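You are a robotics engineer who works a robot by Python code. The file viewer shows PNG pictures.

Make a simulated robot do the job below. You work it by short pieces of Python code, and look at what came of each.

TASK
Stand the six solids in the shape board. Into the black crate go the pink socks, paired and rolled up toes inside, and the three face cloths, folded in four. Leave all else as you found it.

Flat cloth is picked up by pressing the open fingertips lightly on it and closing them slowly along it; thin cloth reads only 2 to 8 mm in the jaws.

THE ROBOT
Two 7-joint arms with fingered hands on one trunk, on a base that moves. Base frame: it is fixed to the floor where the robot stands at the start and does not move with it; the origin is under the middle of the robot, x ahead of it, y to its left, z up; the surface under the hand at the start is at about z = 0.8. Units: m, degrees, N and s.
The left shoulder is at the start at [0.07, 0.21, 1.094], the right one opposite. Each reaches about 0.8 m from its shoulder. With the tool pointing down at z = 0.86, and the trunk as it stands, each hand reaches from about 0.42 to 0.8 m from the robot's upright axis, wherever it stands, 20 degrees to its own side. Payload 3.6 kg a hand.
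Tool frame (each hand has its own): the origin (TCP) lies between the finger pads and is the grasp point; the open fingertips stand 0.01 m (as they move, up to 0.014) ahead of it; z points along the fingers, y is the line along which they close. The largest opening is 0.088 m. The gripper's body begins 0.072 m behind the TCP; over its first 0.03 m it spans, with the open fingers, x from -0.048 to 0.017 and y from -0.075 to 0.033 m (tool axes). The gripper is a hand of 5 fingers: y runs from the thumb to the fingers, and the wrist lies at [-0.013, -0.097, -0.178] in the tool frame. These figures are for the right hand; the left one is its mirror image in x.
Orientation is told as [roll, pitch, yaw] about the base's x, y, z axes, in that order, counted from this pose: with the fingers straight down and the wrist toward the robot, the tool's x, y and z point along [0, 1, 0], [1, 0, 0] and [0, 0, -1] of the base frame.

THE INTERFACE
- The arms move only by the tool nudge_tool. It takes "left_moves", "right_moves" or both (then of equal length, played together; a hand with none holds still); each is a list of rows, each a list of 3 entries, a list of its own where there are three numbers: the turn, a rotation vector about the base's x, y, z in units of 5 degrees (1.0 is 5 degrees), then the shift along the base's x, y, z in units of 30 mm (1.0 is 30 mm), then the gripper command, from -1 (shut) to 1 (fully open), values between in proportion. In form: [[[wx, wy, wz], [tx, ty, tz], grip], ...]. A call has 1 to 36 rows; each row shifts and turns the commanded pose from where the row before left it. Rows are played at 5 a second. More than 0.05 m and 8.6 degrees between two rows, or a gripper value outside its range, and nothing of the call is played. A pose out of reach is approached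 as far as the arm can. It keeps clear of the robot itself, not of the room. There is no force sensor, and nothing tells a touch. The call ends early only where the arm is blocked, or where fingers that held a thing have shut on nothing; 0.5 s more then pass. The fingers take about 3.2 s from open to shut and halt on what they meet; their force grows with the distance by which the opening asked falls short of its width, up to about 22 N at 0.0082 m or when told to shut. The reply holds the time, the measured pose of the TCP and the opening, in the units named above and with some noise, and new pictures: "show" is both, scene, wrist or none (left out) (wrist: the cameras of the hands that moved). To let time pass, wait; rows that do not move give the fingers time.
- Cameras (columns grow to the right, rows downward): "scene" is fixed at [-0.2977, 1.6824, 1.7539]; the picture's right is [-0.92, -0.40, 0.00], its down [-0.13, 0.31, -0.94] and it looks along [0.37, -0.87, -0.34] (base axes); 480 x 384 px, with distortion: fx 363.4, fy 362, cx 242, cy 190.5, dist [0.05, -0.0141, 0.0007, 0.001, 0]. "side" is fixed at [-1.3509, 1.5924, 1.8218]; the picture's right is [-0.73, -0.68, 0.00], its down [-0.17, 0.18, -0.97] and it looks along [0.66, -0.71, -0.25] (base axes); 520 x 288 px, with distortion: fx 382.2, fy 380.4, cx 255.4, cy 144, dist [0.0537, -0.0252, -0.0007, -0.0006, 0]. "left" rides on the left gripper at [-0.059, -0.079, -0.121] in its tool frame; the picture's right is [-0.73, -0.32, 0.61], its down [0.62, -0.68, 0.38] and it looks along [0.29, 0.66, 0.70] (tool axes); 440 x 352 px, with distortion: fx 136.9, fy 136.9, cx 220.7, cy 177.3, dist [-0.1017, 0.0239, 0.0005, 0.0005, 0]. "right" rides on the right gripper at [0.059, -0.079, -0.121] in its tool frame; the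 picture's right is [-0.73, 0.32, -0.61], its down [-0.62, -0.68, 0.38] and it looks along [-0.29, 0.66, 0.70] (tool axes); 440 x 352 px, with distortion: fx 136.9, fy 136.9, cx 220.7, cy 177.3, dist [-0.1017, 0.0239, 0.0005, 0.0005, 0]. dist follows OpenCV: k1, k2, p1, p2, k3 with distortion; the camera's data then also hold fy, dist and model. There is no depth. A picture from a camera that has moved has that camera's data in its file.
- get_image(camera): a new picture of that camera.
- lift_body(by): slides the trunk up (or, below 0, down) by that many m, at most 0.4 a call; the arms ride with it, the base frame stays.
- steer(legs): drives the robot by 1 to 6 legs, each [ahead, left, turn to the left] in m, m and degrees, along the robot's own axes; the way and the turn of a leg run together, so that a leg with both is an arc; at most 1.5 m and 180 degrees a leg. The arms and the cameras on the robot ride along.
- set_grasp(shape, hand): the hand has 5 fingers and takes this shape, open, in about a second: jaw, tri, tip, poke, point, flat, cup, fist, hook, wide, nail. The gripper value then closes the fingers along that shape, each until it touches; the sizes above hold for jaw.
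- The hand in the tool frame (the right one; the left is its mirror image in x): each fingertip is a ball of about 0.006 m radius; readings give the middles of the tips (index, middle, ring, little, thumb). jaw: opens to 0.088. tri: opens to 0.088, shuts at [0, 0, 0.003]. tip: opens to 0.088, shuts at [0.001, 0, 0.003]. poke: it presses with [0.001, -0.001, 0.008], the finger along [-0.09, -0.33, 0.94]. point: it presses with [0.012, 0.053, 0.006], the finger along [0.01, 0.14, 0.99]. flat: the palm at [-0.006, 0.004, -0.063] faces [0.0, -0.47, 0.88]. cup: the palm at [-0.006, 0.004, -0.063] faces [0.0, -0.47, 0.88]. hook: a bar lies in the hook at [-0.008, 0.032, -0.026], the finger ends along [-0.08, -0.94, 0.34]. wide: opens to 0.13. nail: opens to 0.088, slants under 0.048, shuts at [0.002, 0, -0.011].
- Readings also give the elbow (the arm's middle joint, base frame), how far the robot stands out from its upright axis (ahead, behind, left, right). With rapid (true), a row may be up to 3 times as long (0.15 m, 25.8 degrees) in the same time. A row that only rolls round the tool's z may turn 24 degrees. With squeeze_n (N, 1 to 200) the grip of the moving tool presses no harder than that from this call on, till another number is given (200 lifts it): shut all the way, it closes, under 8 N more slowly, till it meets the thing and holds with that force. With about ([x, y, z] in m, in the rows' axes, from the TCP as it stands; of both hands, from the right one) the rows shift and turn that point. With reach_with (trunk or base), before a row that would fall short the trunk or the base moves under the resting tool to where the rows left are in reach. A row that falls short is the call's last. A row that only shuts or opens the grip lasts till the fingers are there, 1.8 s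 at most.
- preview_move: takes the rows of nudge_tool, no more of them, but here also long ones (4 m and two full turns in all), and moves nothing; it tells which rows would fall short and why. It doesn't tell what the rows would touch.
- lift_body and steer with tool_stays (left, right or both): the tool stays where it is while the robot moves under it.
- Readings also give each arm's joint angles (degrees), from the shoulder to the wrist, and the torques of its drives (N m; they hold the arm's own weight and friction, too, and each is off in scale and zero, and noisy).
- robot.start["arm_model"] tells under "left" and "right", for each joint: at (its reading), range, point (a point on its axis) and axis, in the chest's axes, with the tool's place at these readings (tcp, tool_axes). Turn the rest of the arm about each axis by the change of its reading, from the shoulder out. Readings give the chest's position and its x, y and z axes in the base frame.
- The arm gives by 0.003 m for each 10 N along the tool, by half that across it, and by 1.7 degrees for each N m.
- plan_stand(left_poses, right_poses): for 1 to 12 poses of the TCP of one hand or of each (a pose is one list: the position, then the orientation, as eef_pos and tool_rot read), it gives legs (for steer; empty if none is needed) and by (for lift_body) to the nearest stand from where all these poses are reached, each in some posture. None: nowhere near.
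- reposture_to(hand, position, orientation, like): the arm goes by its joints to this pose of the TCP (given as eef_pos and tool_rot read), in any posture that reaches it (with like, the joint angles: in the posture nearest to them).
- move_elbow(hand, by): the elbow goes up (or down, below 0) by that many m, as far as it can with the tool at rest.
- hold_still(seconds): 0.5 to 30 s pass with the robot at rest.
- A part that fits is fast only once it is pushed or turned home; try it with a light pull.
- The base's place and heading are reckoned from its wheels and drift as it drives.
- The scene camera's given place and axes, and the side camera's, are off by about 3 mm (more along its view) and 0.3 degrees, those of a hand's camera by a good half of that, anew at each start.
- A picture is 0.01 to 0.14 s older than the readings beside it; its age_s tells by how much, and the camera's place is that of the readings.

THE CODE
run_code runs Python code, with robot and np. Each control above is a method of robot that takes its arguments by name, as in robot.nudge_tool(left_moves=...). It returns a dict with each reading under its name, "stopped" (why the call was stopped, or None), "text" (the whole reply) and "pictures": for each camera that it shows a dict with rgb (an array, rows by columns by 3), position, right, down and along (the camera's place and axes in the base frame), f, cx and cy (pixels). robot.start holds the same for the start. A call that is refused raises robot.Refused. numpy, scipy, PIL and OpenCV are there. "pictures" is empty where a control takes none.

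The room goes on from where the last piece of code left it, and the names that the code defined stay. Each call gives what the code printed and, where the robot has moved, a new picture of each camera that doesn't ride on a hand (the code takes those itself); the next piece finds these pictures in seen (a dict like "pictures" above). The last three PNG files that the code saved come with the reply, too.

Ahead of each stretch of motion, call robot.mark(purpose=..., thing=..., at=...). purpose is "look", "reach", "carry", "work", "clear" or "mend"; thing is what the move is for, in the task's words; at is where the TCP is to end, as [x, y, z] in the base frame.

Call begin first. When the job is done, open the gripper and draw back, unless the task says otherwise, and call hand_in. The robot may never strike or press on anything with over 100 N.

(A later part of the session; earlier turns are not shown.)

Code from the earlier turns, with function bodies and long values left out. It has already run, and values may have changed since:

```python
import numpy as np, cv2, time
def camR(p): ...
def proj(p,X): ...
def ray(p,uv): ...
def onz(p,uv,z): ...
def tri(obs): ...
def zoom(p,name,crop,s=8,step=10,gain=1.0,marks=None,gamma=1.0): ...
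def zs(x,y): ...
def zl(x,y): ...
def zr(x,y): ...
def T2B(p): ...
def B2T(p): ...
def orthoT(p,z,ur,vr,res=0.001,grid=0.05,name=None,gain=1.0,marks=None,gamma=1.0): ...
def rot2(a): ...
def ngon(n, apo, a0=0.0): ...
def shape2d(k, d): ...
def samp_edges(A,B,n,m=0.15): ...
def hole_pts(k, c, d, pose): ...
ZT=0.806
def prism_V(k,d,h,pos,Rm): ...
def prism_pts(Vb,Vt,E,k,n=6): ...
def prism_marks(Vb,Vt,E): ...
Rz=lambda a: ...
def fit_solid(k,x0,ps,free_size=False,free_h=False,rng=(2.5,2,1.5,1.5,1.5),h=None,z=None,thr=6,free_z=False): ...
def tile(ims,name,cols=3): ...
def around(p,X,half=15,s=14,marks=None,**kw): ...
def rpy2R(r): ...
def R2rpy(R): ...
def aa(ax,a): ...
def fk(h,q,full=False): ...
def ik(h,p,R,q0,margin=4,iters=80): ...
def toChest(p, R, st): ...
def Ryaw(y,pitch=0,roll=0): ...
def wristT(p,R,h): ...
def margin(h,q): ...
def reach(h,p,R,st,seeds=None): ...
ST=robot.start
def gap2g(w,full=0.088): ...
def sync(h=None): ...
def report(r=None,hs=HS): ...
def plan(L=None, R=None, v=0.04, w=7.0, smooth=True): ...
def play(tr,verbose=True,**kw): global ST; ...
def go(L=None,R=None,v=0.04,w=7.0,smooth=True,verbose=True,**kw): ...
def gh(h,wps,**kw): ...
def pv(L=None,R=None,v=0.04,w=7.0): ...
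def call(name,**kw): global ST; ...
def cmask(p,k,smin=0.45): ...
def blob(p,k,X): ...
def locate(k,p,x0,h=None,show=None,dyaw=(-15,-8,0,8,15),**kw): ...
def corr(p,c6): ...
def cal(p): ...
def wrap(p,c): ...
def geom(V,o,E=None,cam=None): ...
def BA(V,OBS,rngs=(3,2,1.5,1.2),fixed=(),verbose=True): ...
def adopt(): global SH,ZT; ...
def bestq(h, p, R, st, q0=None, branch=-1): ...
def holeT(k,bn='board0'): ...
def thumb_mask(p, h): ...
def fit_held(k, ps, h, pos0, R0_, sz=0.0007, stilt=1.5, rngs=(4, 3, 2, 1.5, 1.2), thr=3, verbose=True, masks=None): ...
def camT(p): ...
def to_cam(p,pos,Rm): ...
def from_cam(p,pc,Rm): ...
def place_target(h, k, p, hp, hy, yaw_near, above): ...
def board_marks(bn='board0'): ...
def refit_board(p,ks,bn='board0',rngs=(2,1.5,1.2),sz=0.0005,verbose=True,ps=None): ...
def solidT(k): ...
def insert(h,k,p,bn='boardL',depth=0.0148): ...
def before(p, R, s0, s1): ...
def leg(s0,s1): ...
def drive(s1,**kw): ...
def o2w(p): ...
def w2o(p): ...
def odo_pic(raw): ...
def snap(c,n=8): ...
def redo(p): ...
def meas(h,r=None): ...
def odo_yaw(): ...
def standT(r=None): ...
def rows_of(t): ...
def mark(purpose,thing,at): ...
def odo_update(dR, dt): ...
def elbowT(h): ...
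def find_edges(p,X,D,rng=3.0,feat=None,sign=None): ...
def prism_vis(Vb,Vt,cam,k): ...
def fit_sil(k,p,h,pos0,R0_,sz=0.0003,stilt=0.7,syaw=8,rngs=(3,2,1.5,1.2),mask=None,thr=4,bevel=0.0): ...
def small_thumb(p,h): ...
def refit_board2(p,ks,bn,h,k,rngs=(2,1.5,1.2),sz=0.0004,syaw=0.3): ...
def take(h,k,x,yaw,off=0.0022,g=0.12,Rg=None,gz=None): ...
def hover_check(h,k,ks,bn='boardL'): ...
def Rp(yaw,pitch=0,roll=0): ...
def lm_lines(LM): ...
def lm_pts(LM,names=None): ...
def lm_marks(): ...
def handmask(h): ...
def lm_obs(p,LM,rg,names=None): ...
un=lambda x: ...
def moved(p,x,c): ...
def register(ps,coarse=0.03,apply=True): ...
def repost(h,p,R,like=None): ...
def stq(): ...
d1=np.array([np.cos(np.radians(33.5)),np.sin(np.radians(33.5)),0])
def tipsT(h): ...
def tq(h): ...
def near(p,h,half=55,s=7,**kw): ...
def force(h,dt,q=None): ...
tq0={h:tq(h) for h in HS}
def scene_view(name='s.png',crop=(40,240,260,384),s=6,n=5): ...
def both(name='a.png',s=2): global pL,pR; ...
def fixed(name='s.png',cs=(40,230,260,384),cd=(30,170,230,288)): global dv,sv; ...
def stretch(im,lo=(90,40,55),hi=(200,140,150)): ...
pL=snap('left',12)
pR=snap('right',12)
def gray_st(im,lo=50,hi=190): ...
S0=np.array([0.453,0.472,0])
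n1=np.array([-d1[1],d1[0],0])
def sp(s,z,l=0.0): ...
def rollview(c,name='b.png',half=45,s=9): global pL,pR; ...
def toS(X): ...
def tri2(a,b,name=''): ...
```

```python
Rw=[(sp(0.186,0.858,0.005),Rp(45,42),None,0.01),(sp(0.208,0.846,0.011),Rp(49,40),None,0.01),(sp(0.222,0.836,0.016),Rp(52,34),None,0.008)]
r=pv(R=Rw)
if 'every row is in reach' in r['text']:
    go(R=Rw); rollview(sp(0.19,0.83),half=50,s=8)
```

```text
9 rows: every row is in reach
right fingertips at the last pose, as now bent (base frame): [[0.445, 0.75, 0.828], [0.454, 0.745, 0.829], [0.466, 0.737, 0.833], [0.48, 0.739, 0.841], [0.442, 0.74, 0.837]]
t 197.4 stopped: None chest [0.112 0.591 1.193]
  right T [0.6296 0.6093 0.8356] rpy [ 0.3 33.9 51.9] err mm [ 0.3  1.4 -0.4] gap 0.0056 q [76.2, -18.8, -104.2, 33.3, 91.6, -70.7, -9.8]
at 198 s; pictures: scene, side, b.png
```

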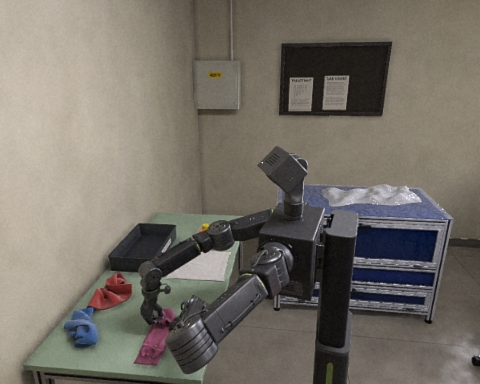

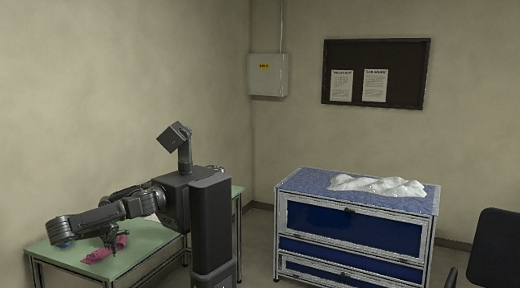

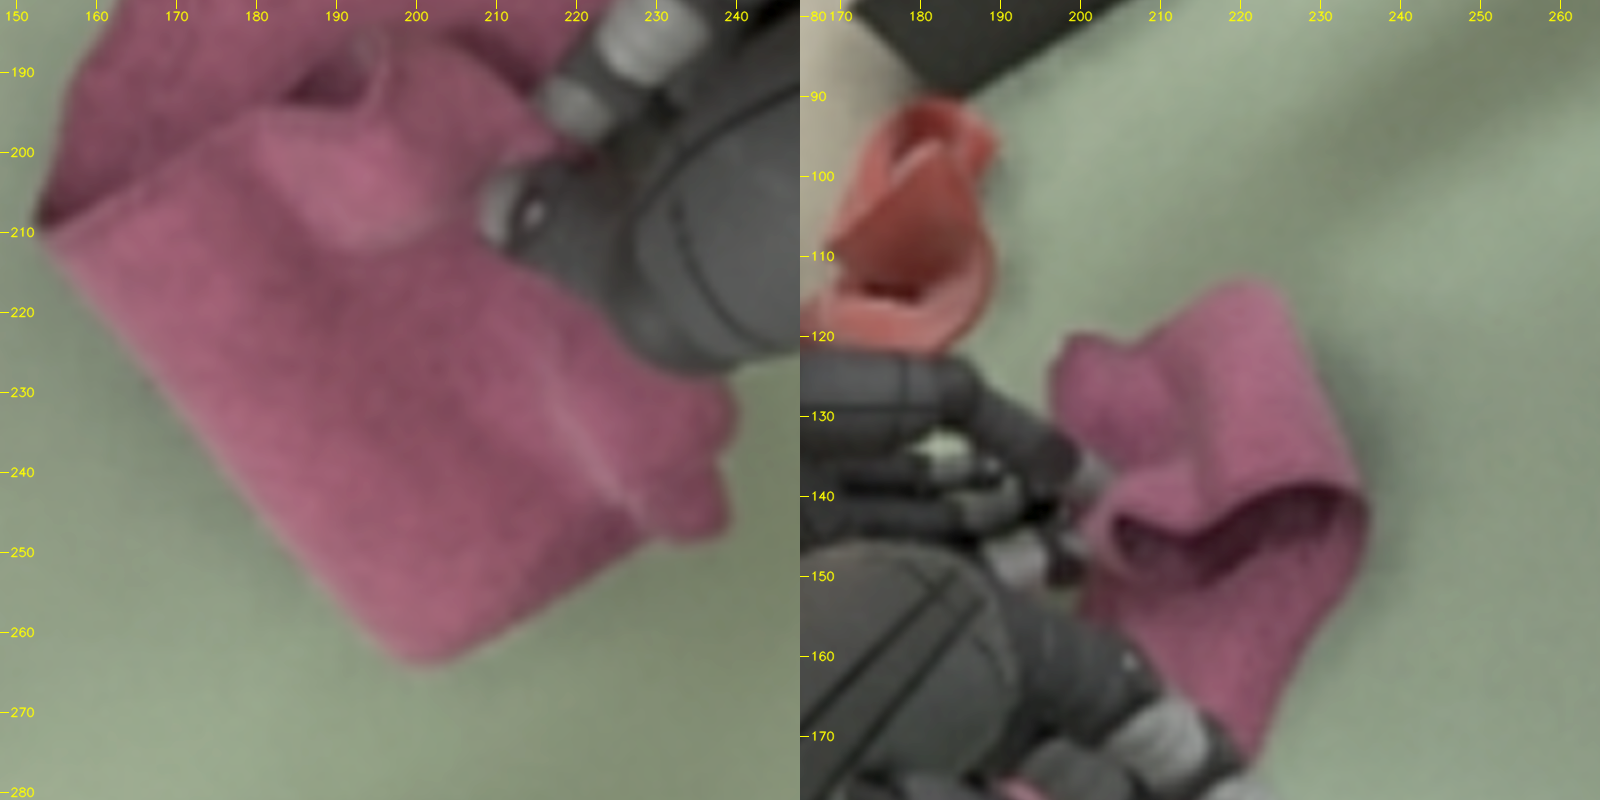

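```python
mark('clear','sock roll',sp(0.19,0.89,0.01))
go(R=[(sp(0.224,0.839,0.017),Rp(52,31),-0.45,4),(sp(0.224,0.868,0.017),Rp(52,20),-0.25,0.015),(sp(0.185,0.89,0.005),Rp(50,4),-0.1,0.02)])
rollview(sp(0.18,0.825),half=50,s=8)
orthoT(pR,ZT+0.015,(0.50,0.76),(0.48,0.82),0.0003,0.02,'a.png',gain=1.2,gamma=0.9,marks=[np.array([sp(0.05,0),sp(0.2,0)])]+[sp(s,0) for s in (0.1,0.15,0.2)]);
```

```text
t 200.7 stopped: None chest [0.112 0.59  1.194]
  right T [0.6044 0.5793 0.8903] rpy [ 0.3  4.  49.7] err mm [-0.1  1.   0.3] gap 0.0384 q [75.2, 17.2, -92.5, 91.1, 66.2, -51.5, 17.7]
at 201 s; pictures: scene, side, b.png, a.png
```

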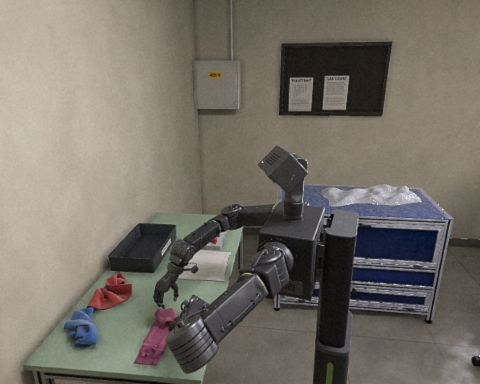

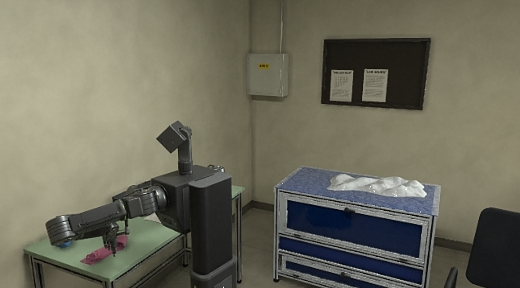

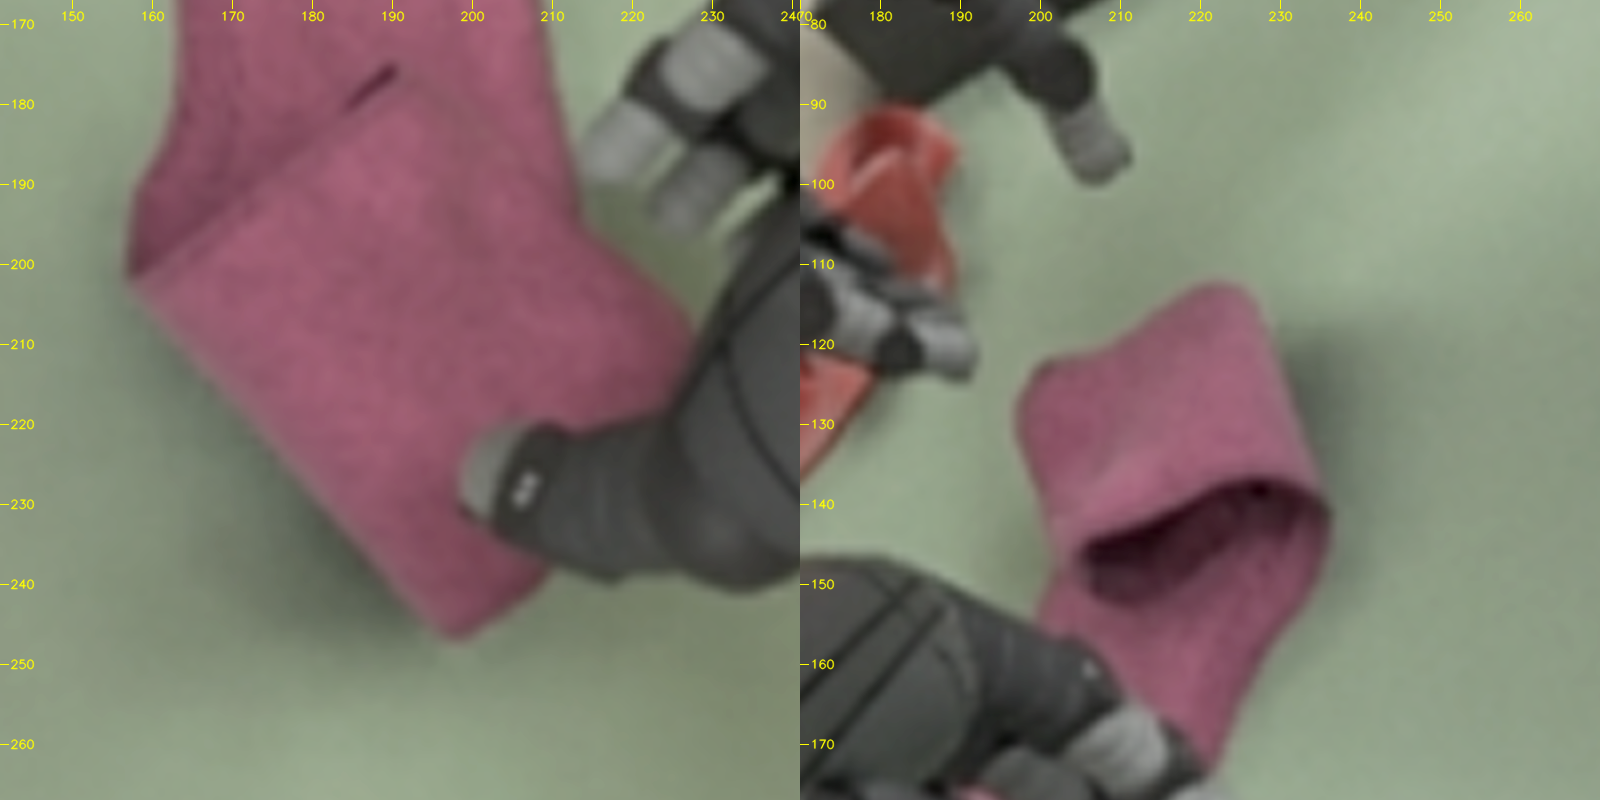

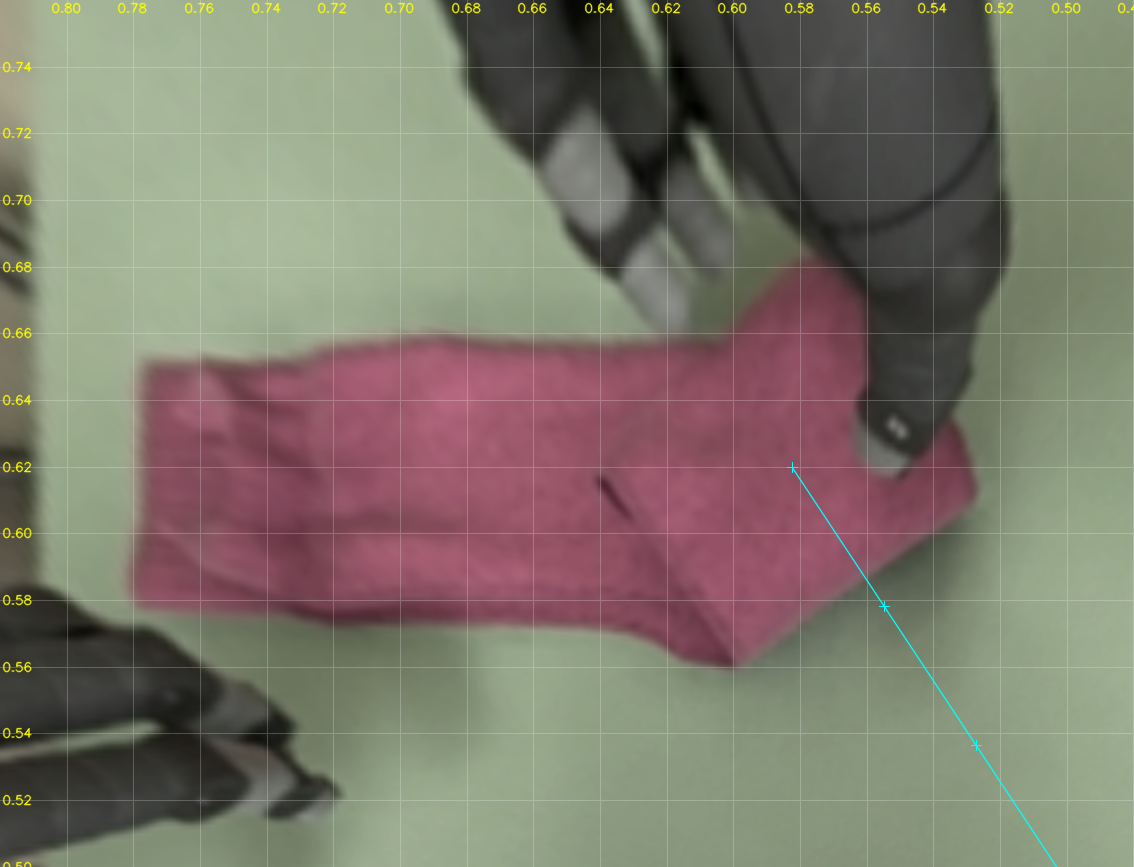

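```python
tri2((157,202),(236,142),'crease L'); tri2((198,247),(225,112),'crease R'); tri2((191,177),(203,149),'front L'); tri2((226,207),(198,125),'front R')
st=stq()
for n,p,R in [('p3',[0.597,0.572,0.815],Rp(-142,5)),('p3b',[0.597,0.572,0.815],Rp(-130,5)),('mid',[0.615,0.64,0.865],Rp(-115,-35)),('end',[0.622,0.705,0.84],Rp(-90,-35)),('p4',[0.622,0.66,0.815],Rp(-90,5)),('end4',[0.622,0.79,0.845],Rp(-90,-35))]:
    m,q=bestq('left',p,R,st); print(n,int(m),None if q is None else np.round(q))
```

```text
crease L T [0.5617 0.6009 0.8087] s,l,z [0.1618 0.0475 0.8087] [array([ 0., -0.]), array([ 0., -0.])]
crease R T [0.608  0.5286 0.8243] s,l,z [ 0.1605 -0.0384  0.8243] [array([-0.,  0.]), array([-0.,  0.])]
front L T [0.6082 0.631  0.8382] s,l,z [0.2172 0.0469 0.8382] [array([ 0.9, -0.9]), array([ 1. , -0.3])]
front R T [0.65   0.5757 0.8499] s,l,z [ 0.2215 -0.0223  0.8499] [array([-1.,  1.]), array([-0.9,  0.2])]
p3 15 [  77.   22. -106.   68.  121.  -66.  -97.]
p3b 25 [  80.   24. -112.   73.  125.  -56.  -88.]
mid 5 [  63.   39.  -89.   60.  156.  -75. -111.]
end 18 [  37.   53.  -59.   76.  146.  -57. -103.]
p4 25 [ 54.  45. -73.  89.  88. -56. -46.]
end4 15 [  79.   58. -129.   68.   15.   66.   46.]
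at 201 s; pictures: none, as the robot has not moved
```

```python
def dirv(a): return np.array([np.cos(np.radians(a)),np.sin(np.radians(a)),0])
c3=np.array([0.585,0.565,0])+0.012*dirv(35)+0.003*dirv(125)
Lw=[([0.535,0.68,0.89],Rp(-80),-0.1),(c3+[0,0.005,0.885],Rp(-140,6),-0.3),(c3+[0,0,0.845],Rp(-141,7),-0.3,0.02)]
Rw=[([0.53,0.50,0.905],Rp(35),None),([0.50,0.45,0.90],Rp(22),None),None]
rest=[(c3+[0,0,0.8145],None,None),(c3+0.02*dirv(38)+[0,0,0.84],Rp(-135,-5),None),([0.618,0.635,0.868],Rp(-112,-25),None),([0.622,0.705,0.84],Rp(-90,-30),None)]
r=pv(L=Lw+rest,R=Rw)
if 'every row is in reach' in r['text']:
    mark('reach','crease of the sock roll',c3+[0,0,0.8145])
    go(L=Lw,R=Rw,v=0.03,w=8)
    tq0['left']=tq('left')
    go(L=[(c3+[0,0,0.8145],None,None,5)])
    print(force('left',tq('left')-tq0['left']),tipsT('left')[:,2])
    rollview(c3+[0.01,0.01,0.825],half=50,s=8)
```

```text
30 rows: every row is in reach
left fingertips at the last pose, as now bent (base frame): [[0.413, 0.805, 0.852], [0.428, 0.809, 0.852], [0.44, 0.813, 0.855], [0.452, 0.82, 0.864], [0.404, 0.857, 0.822]]
right fingertips at the last pose, as now bent (base frame): [[0.377, 0.578, 0.897], [0.385, 0.567, 0.896], [0.394, 0.555, 0.898], [0.403, 0.546, 0.909], [0.338, 0.542, 0.896]]
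t 205.6 stopped: None chest [0.112 0.588 1.192]
  left T [0.5924 0.573  0.8451] rpy [  -0.1    6.7 -140.8] err mm [-0.7 -1.4  0.1] gap 0.0312 q [81.4, 26.3, -106.2, 77.7, 119.0, -64.8, -89.2]
  right T [0.5003 0.4517 0.9003] rpy [ 0.4 -0.3 22.2] err mm [0.3 1.7 0.3] gap 0.0384 q [67.7, 47.5, -90.5, 130.4, 36.6, -64.2, 58.1]
t 207.5 stopped: None chest [0.11  0.588 1.194]
  left T [0.5924 0.5729 0.8179] rpy [   0.     7.1 -140.8] err mm [-0.7 -1.4  3.4] gap 0.0304 q [78.7, 24.5, -107.6, 74.0, 118.7, -62.9, -91.9]
[-0.3  0.9  9.4] [0.8123 0.8128 0.8147 0.8252 0.818 ]
at 207 s; pictures: scene, side, b.png
```

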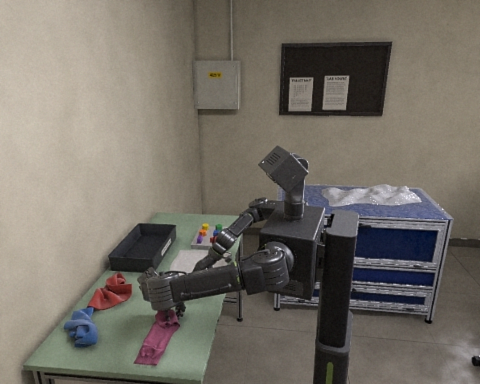

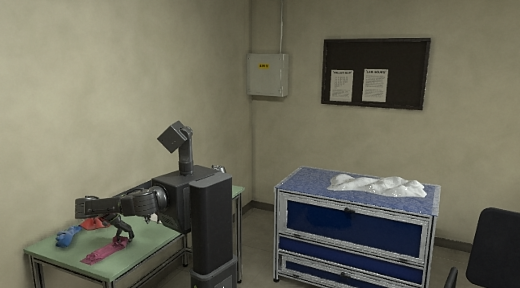

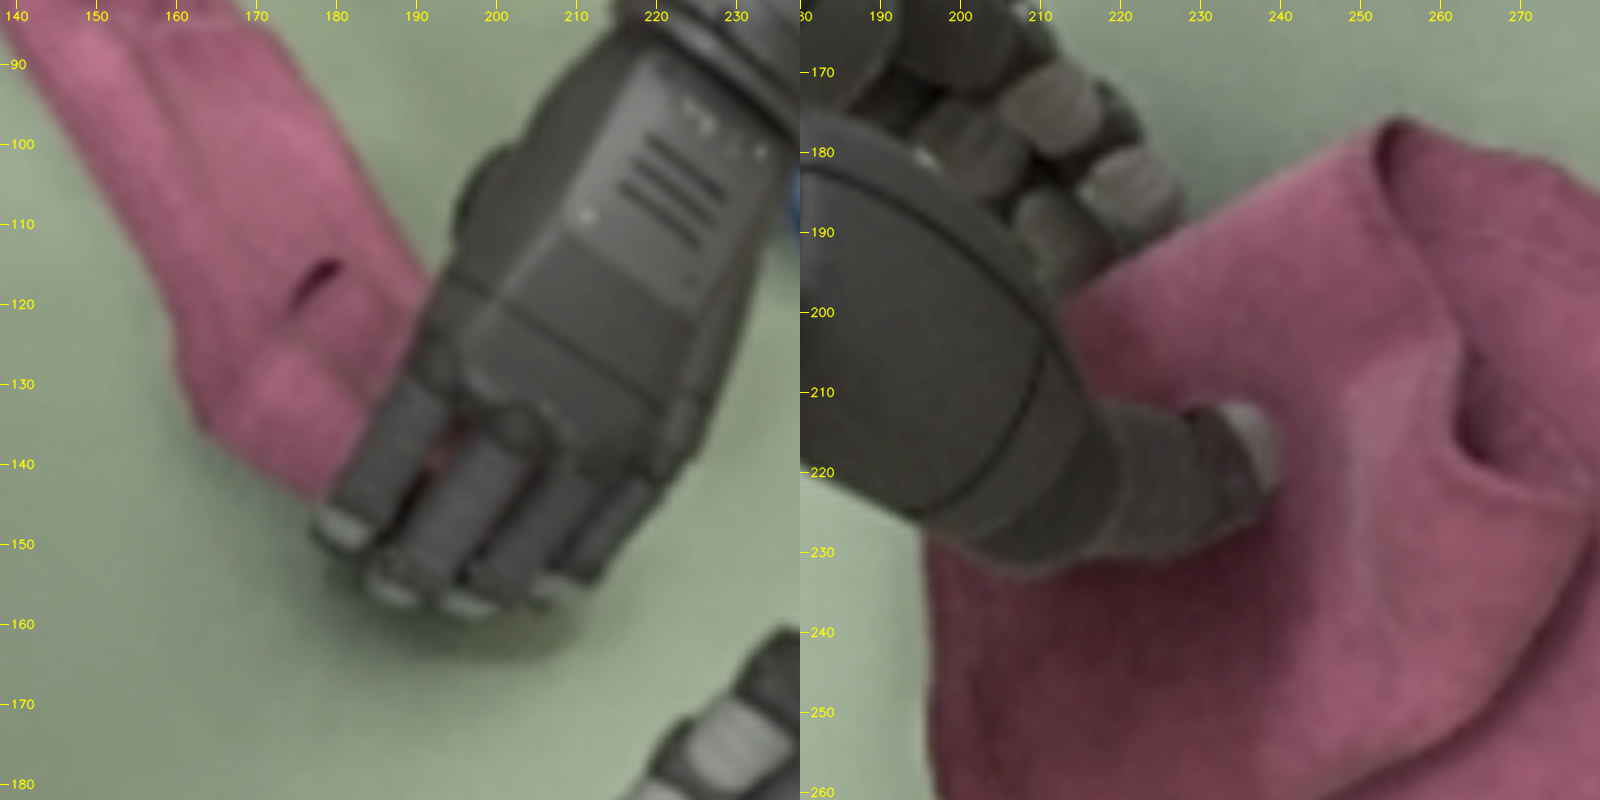

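```python
go(L=[(c3+0.011*dirv(39)+[0,0,0.816],Rp(-141,8),-1.0,8),(None,None,-1.0,2)],smooth=False,squeeze_n=200)
rollview(c3+[0.01,0.01,0.825],'a.png',half=50,s=8)
if ST['left_finger_gap']>0.004:
    mark('work','roll the pink socks',[0.622,0.705,0.84])
    go(L=[(c3+0.022*dirv(40)+[0,0,0.84],Rp(-135,-5),None,0.01),([0.617,0.612,0.862],Rp(-122,-18),None,0.01),([0.62,0.645,0.869],Rp(-108,-27),None,0.01)],w=5)
    rollview([0.62,0.63,0.835],half=50,s=8)
```

```text
t 210.0 stopped: None chest [0.111 0.588 1.193]
  left T [0.6007 0.58   0.8175] rpy [   0.2    7.7 -140.9] err mm [-0.9 -1.2  1.5] gap 0.0072 q [78.7, 25.0, -107.3, 73.2, 118.4, -63.6, -93.0]
t 213.2 stopped: None chest [0.112 0.589 1.193]
  left T [0.6201 0.6446 0.8689] rpy [   0.   -27.1 -108.1] err mm [ 0.1 -0.4 -0.1] gap 0.0016 q [60.6, 47.4, -81.9, 74.5, 143.9, -63.0, -98.5]
at 213 s; pictures: scene, side, a.png, b.png
```

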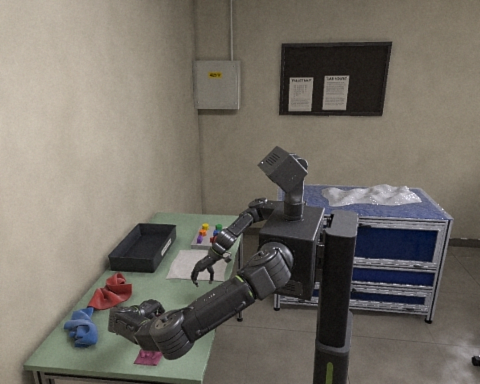

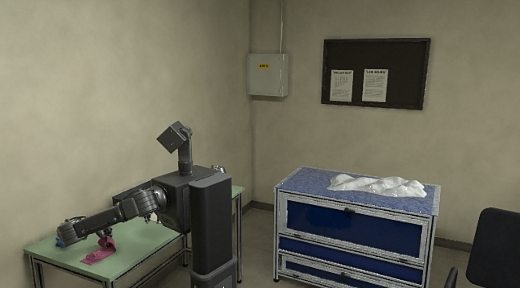

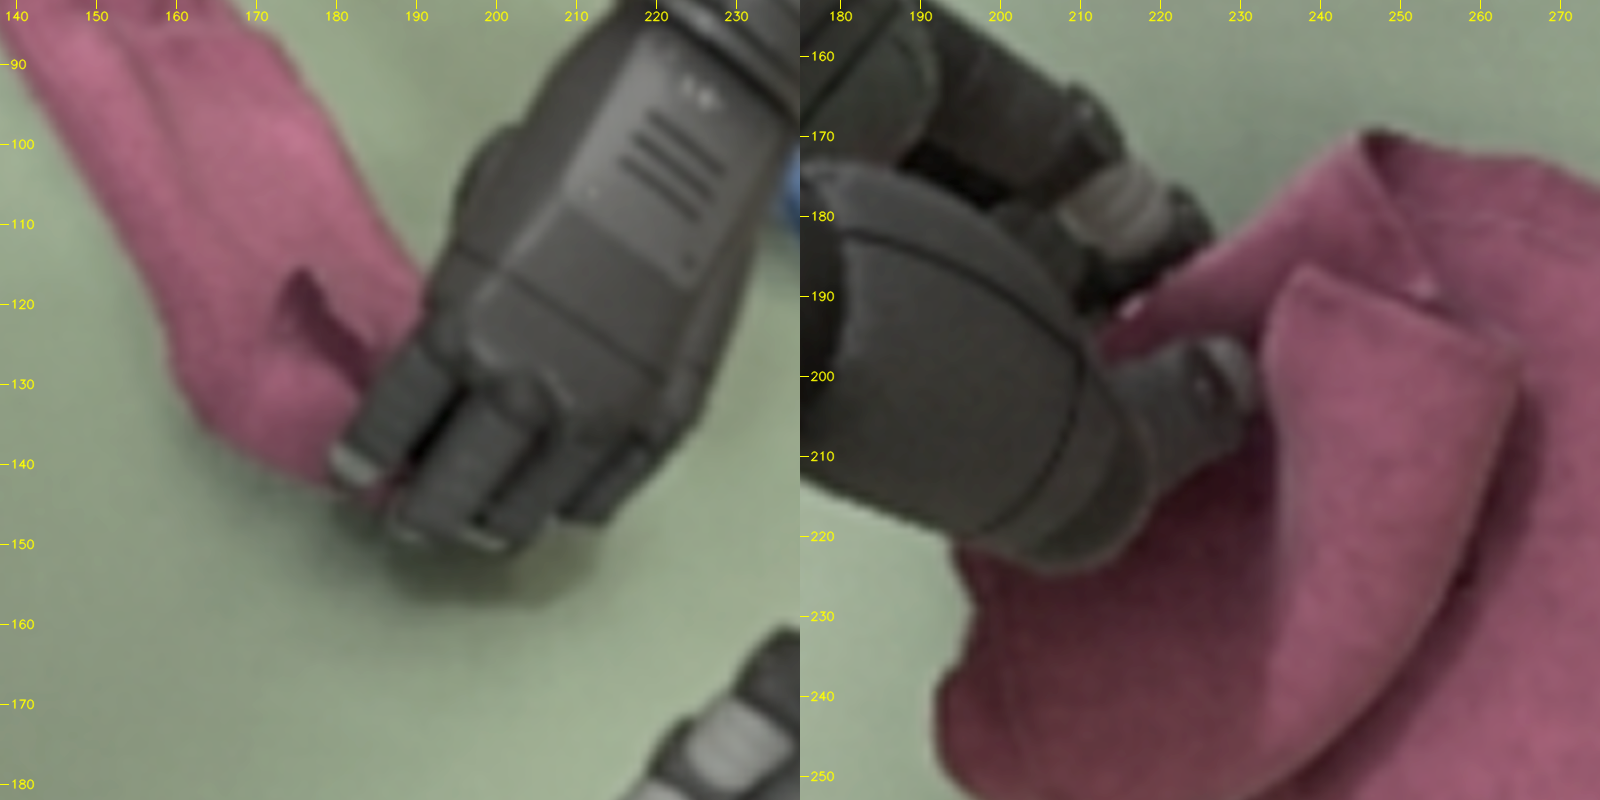

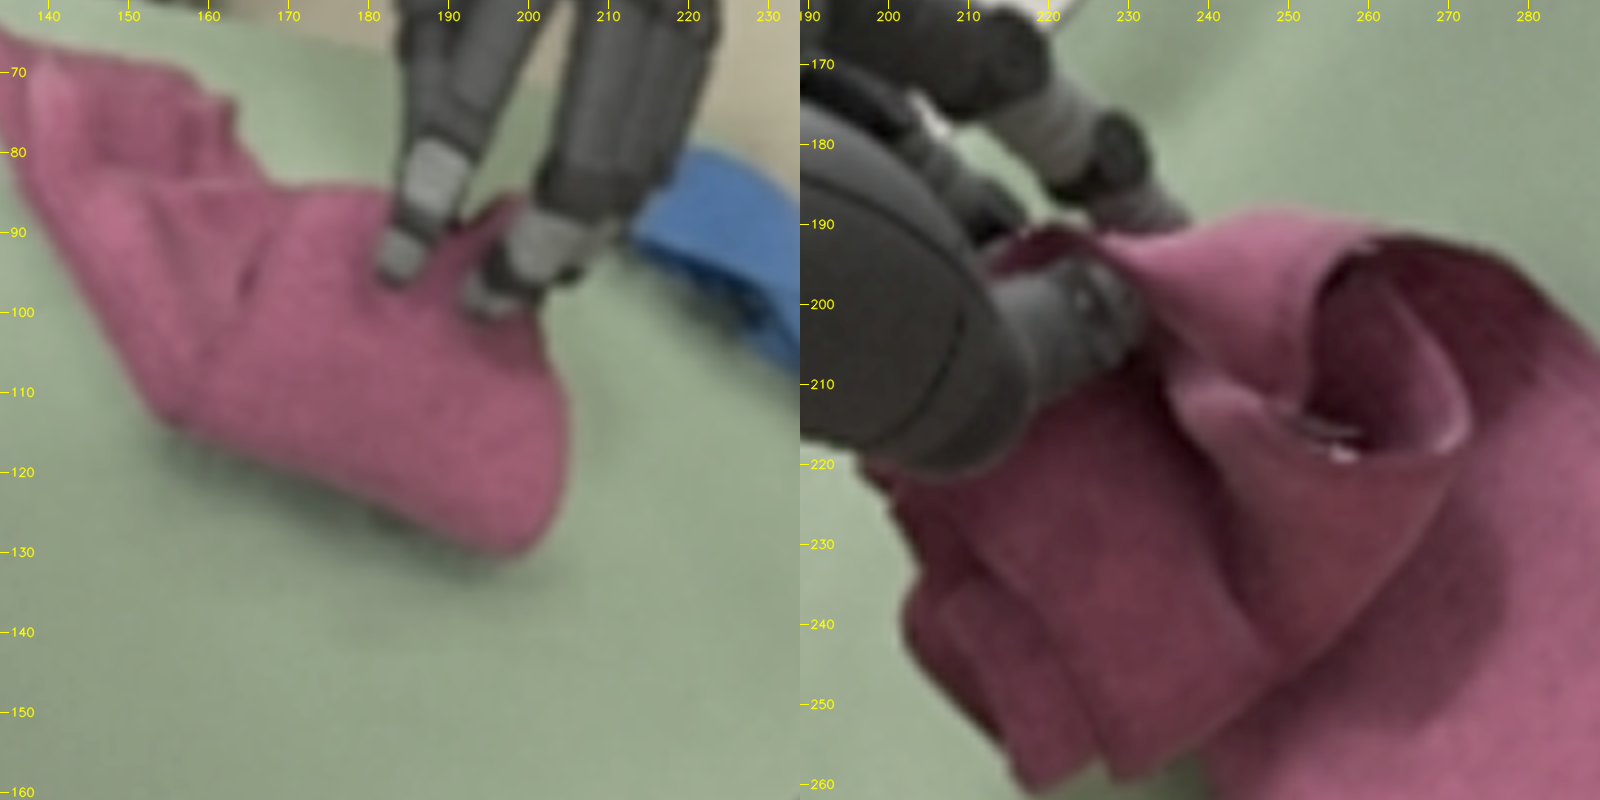

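```python
zoom(pL,'a.png',(160,150,380,352),5,20,gain=1.2,gamma=0.8)
sv=snap('scene',8); dv=snap('side',10)
tile([around(sv,T2B([0.62,0.68,0.83]),30,14,gamma=0.8),around(dv,T2B([0.62,0.68,0.83]),24,17,gamma=0.8)],'b.png',2)
print(ST['left_fingertips'])
for nm,uv in (('inner front fold',(271,216)),('tip1',(250,245)),('tip2',(229,259)),('tip3',(218,261))):
    print(nm,[np.round(B2T(onz(pL,uv,z)),3) for z in (0.81,0.83,0.85)])
```

```text
[[-0.0116, 0.0071, 0.0031], [0.0096, 0.0093, 0.0038], [0.0231, 0.0018, -0.0001], [0.0358, 0.0032, -0.0105], [-0.0009, -0.0008, -0.0002]]
inner front fold [array([0.596, 0.649, 0.81 ]), array([0.597, 0.67 , 0.83 ]), array([0.598, 0.69 , 0.85 ])]
tip1 [array([0.639, 0.657, 0.81 ]), array([0.634, 0.676, 0.83 ]), array([0.628, 0.696, 0.85 ])]
tip2 [array([0.672, 0.649, 0.81 ]), array([0.662, 0.669, 0.83 ]), array([0.651, 0.69 , 0.85 ])]
tip3 [array([0.689, 0.637, 0.81 ]), array([0.676, 0.659, 0.83 ]), array([0.663, 0.682, 0.85 ])]
at 213 s; pictures: a.png, b.png
```

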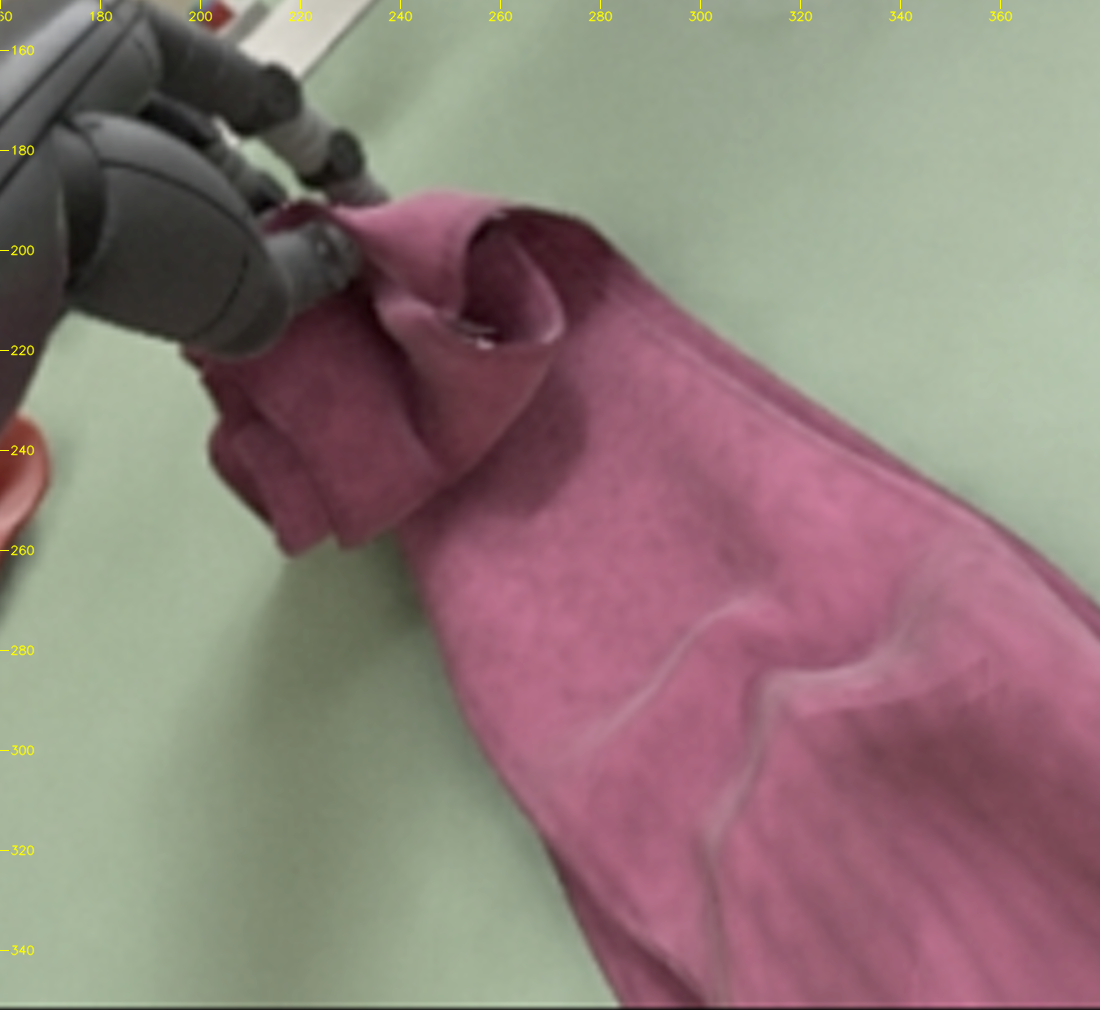

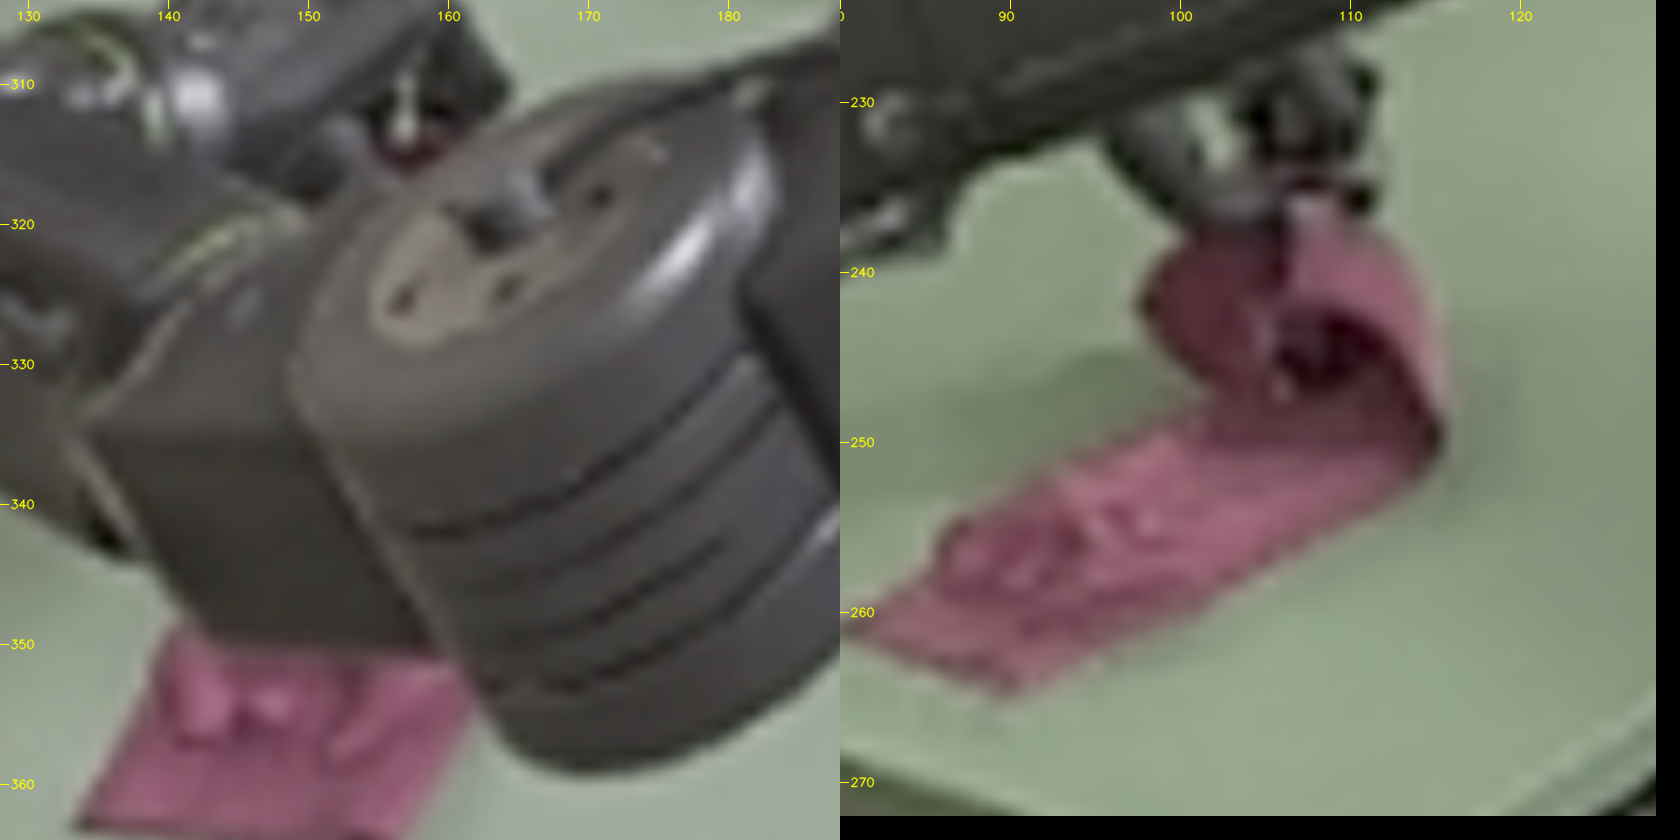

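```python
Lw=[([0.617,0.662,0.858],Rp(-98,-32),None,0.008),([0.613,0.69,0.85],Rp(-91,-38),None,0.008),([0.611,0.714,0.836],Rp(-87,-40),None,0.008)]
r=pv(L=Lw)
if 'every row is in reach' in r['text']:
    go(L=Lw,w=5); print(elbowT('left'))
    rollview([0.62,0.68,0.83],'a.png',half=60,s=7)
    sv=snap('scene',8); dv=snap('side',10)
    tile([around(sv,T2B([0.62,0.70,0.83]),30,12,gamma=0.8),around(dv,T2B([0.62,0.70,0.83]),24,15,gamma=0.8)],'b.png',2)
```

```text
11 rows: every row is in reach
left fingertips at the last pose, as now bent (base frame): [[0.388, 0.829, 0.838], [0.409, 0.833, 0.839], [0.42, 0.845, 0.837], [0.43, 0.854, 0.846], [0.396, 0.839, 0.835]]
t 216.2 stopped: None chest [0.111 0.59  1.193]
  left T [0.6106 0.714  0.8363] rpy [ -0. -40. -87.] err mm [-0.4  0.   0.3] gap 0.0008 q [25.2, 54.4, -46.7, 78.7, 147.2, -57.3, -105.8]
[0.3604 1.004  1.025 ]
at 216 s; pictures: scene, side, a.png, b.png
```

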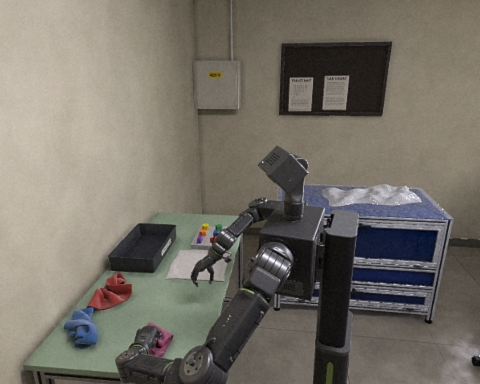

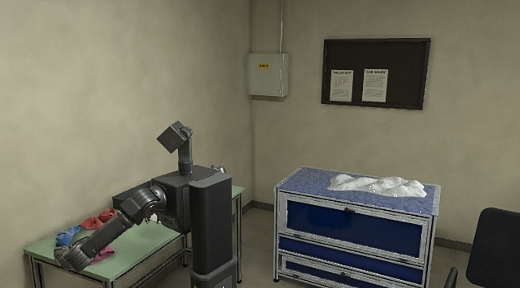

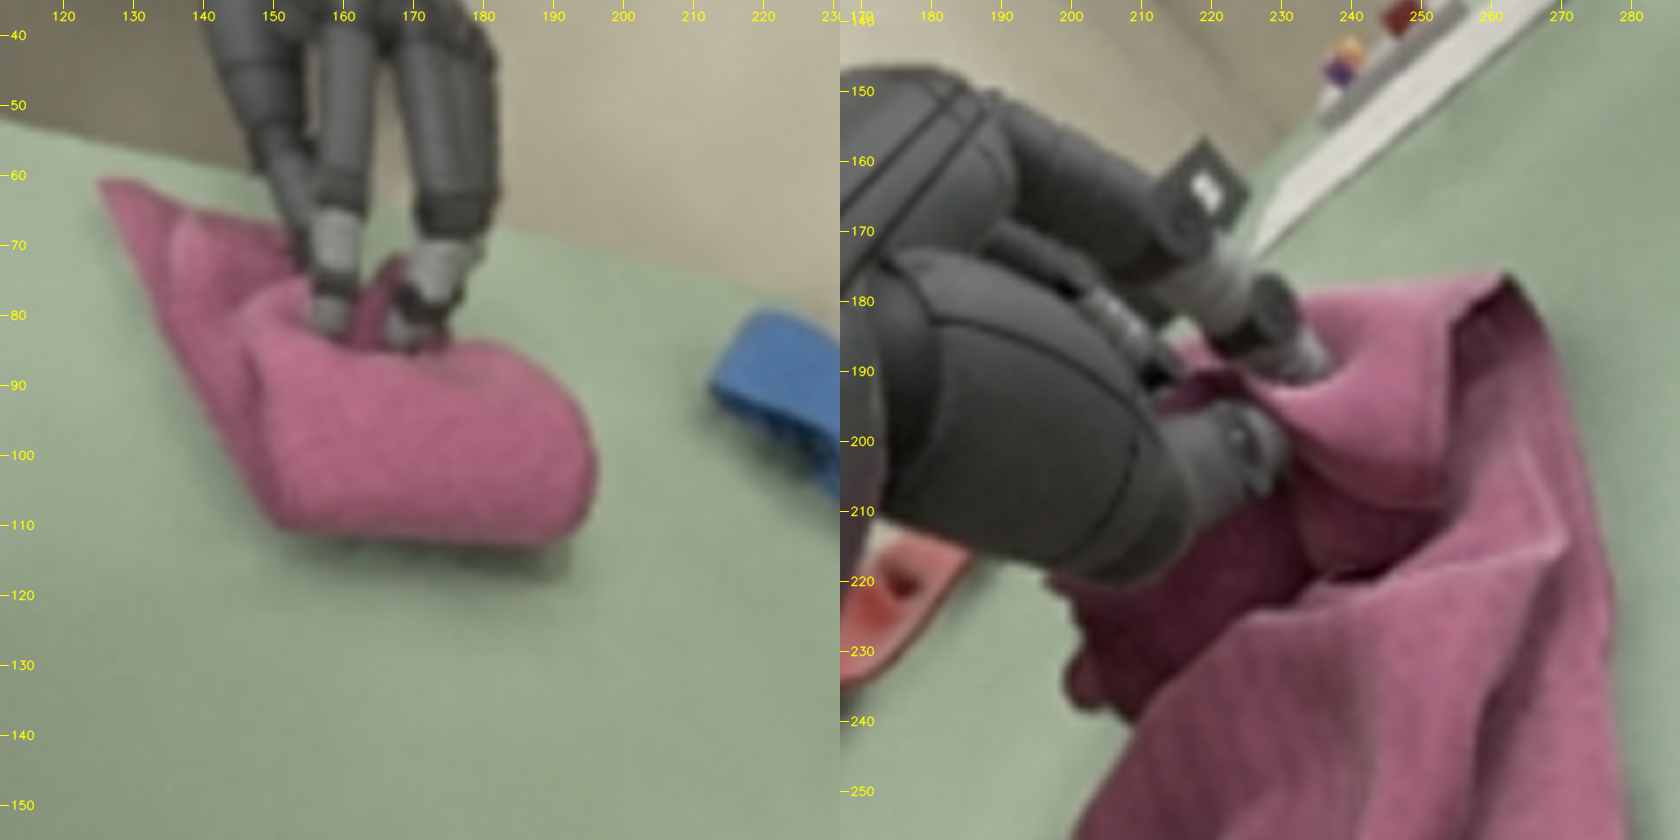

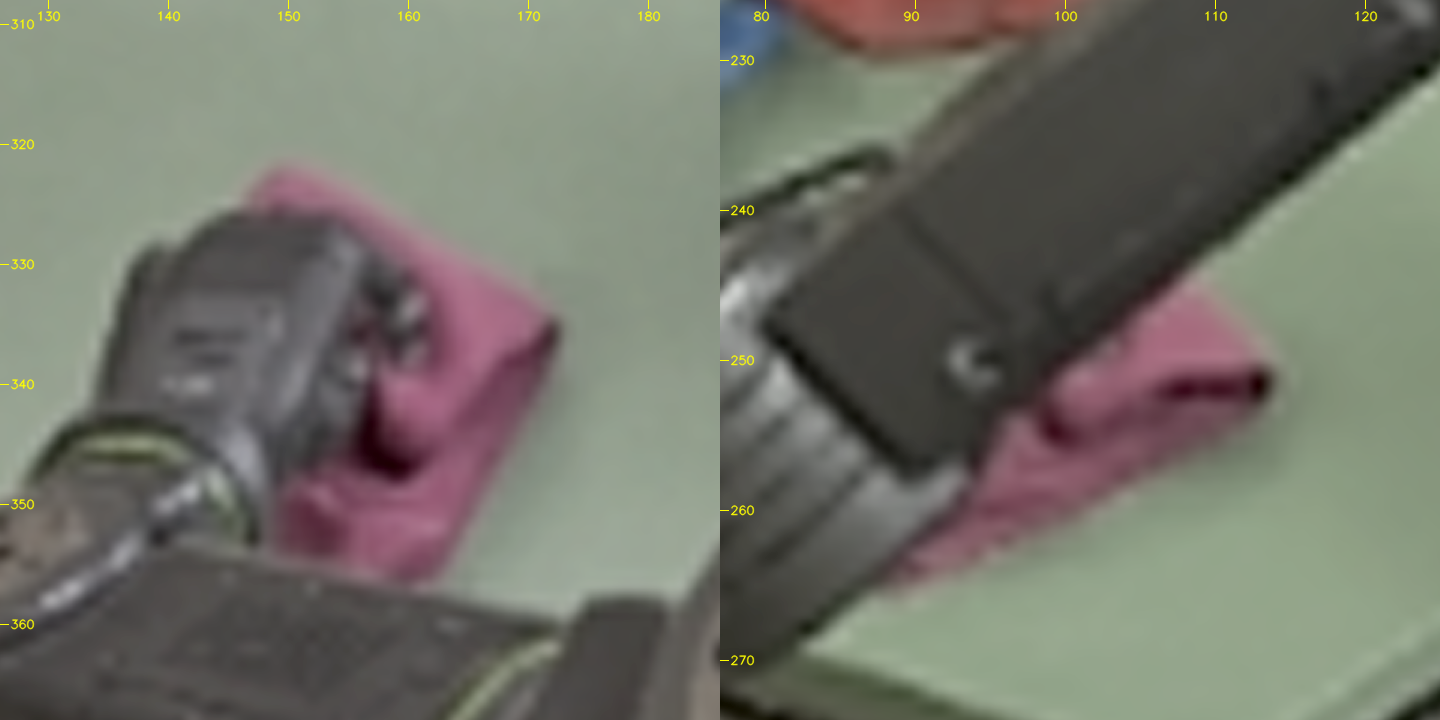

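```python
mark('clear','sock roll',[0.615,0.68,0.895])
go(L=[([0.611,0.716,0.84],Rp(-87,-37),-0.5,4),([0.611,0.718,0.868],Rp(-88,-25),-0.35,0.015),([0.618,0.675,0.895],Rp(-95,-2),-0.25,0.02)])
rollview([0.62,0.68,0.83],'a.png',half=55,s=7)
sv=snap('scene',8)
tile([orthoT(pL,ZT+0.012,(0.52,0.76),(0.56,0.84),0.0004,0.02,gain=1.2,gamma=0.9),around(sv,T2B([0.62,0.70,0.83]),25,12,gamma=0.8)],'b.png',2)
```

```text
t 219.0 stopped: None chest [0.112 0.589 1.194]
  left T [0.6177 0.6745 0.8953] rpy [ -0.1  -2.2 -94.9] err mm [-0.3 -0.5  0.3] gap 0.0308 q [53.7, 53.2, -62.7, 97.0, 98.9, -62.9, -52.3]
at 219 s; pictures: scene, side, a.png, b.png
```

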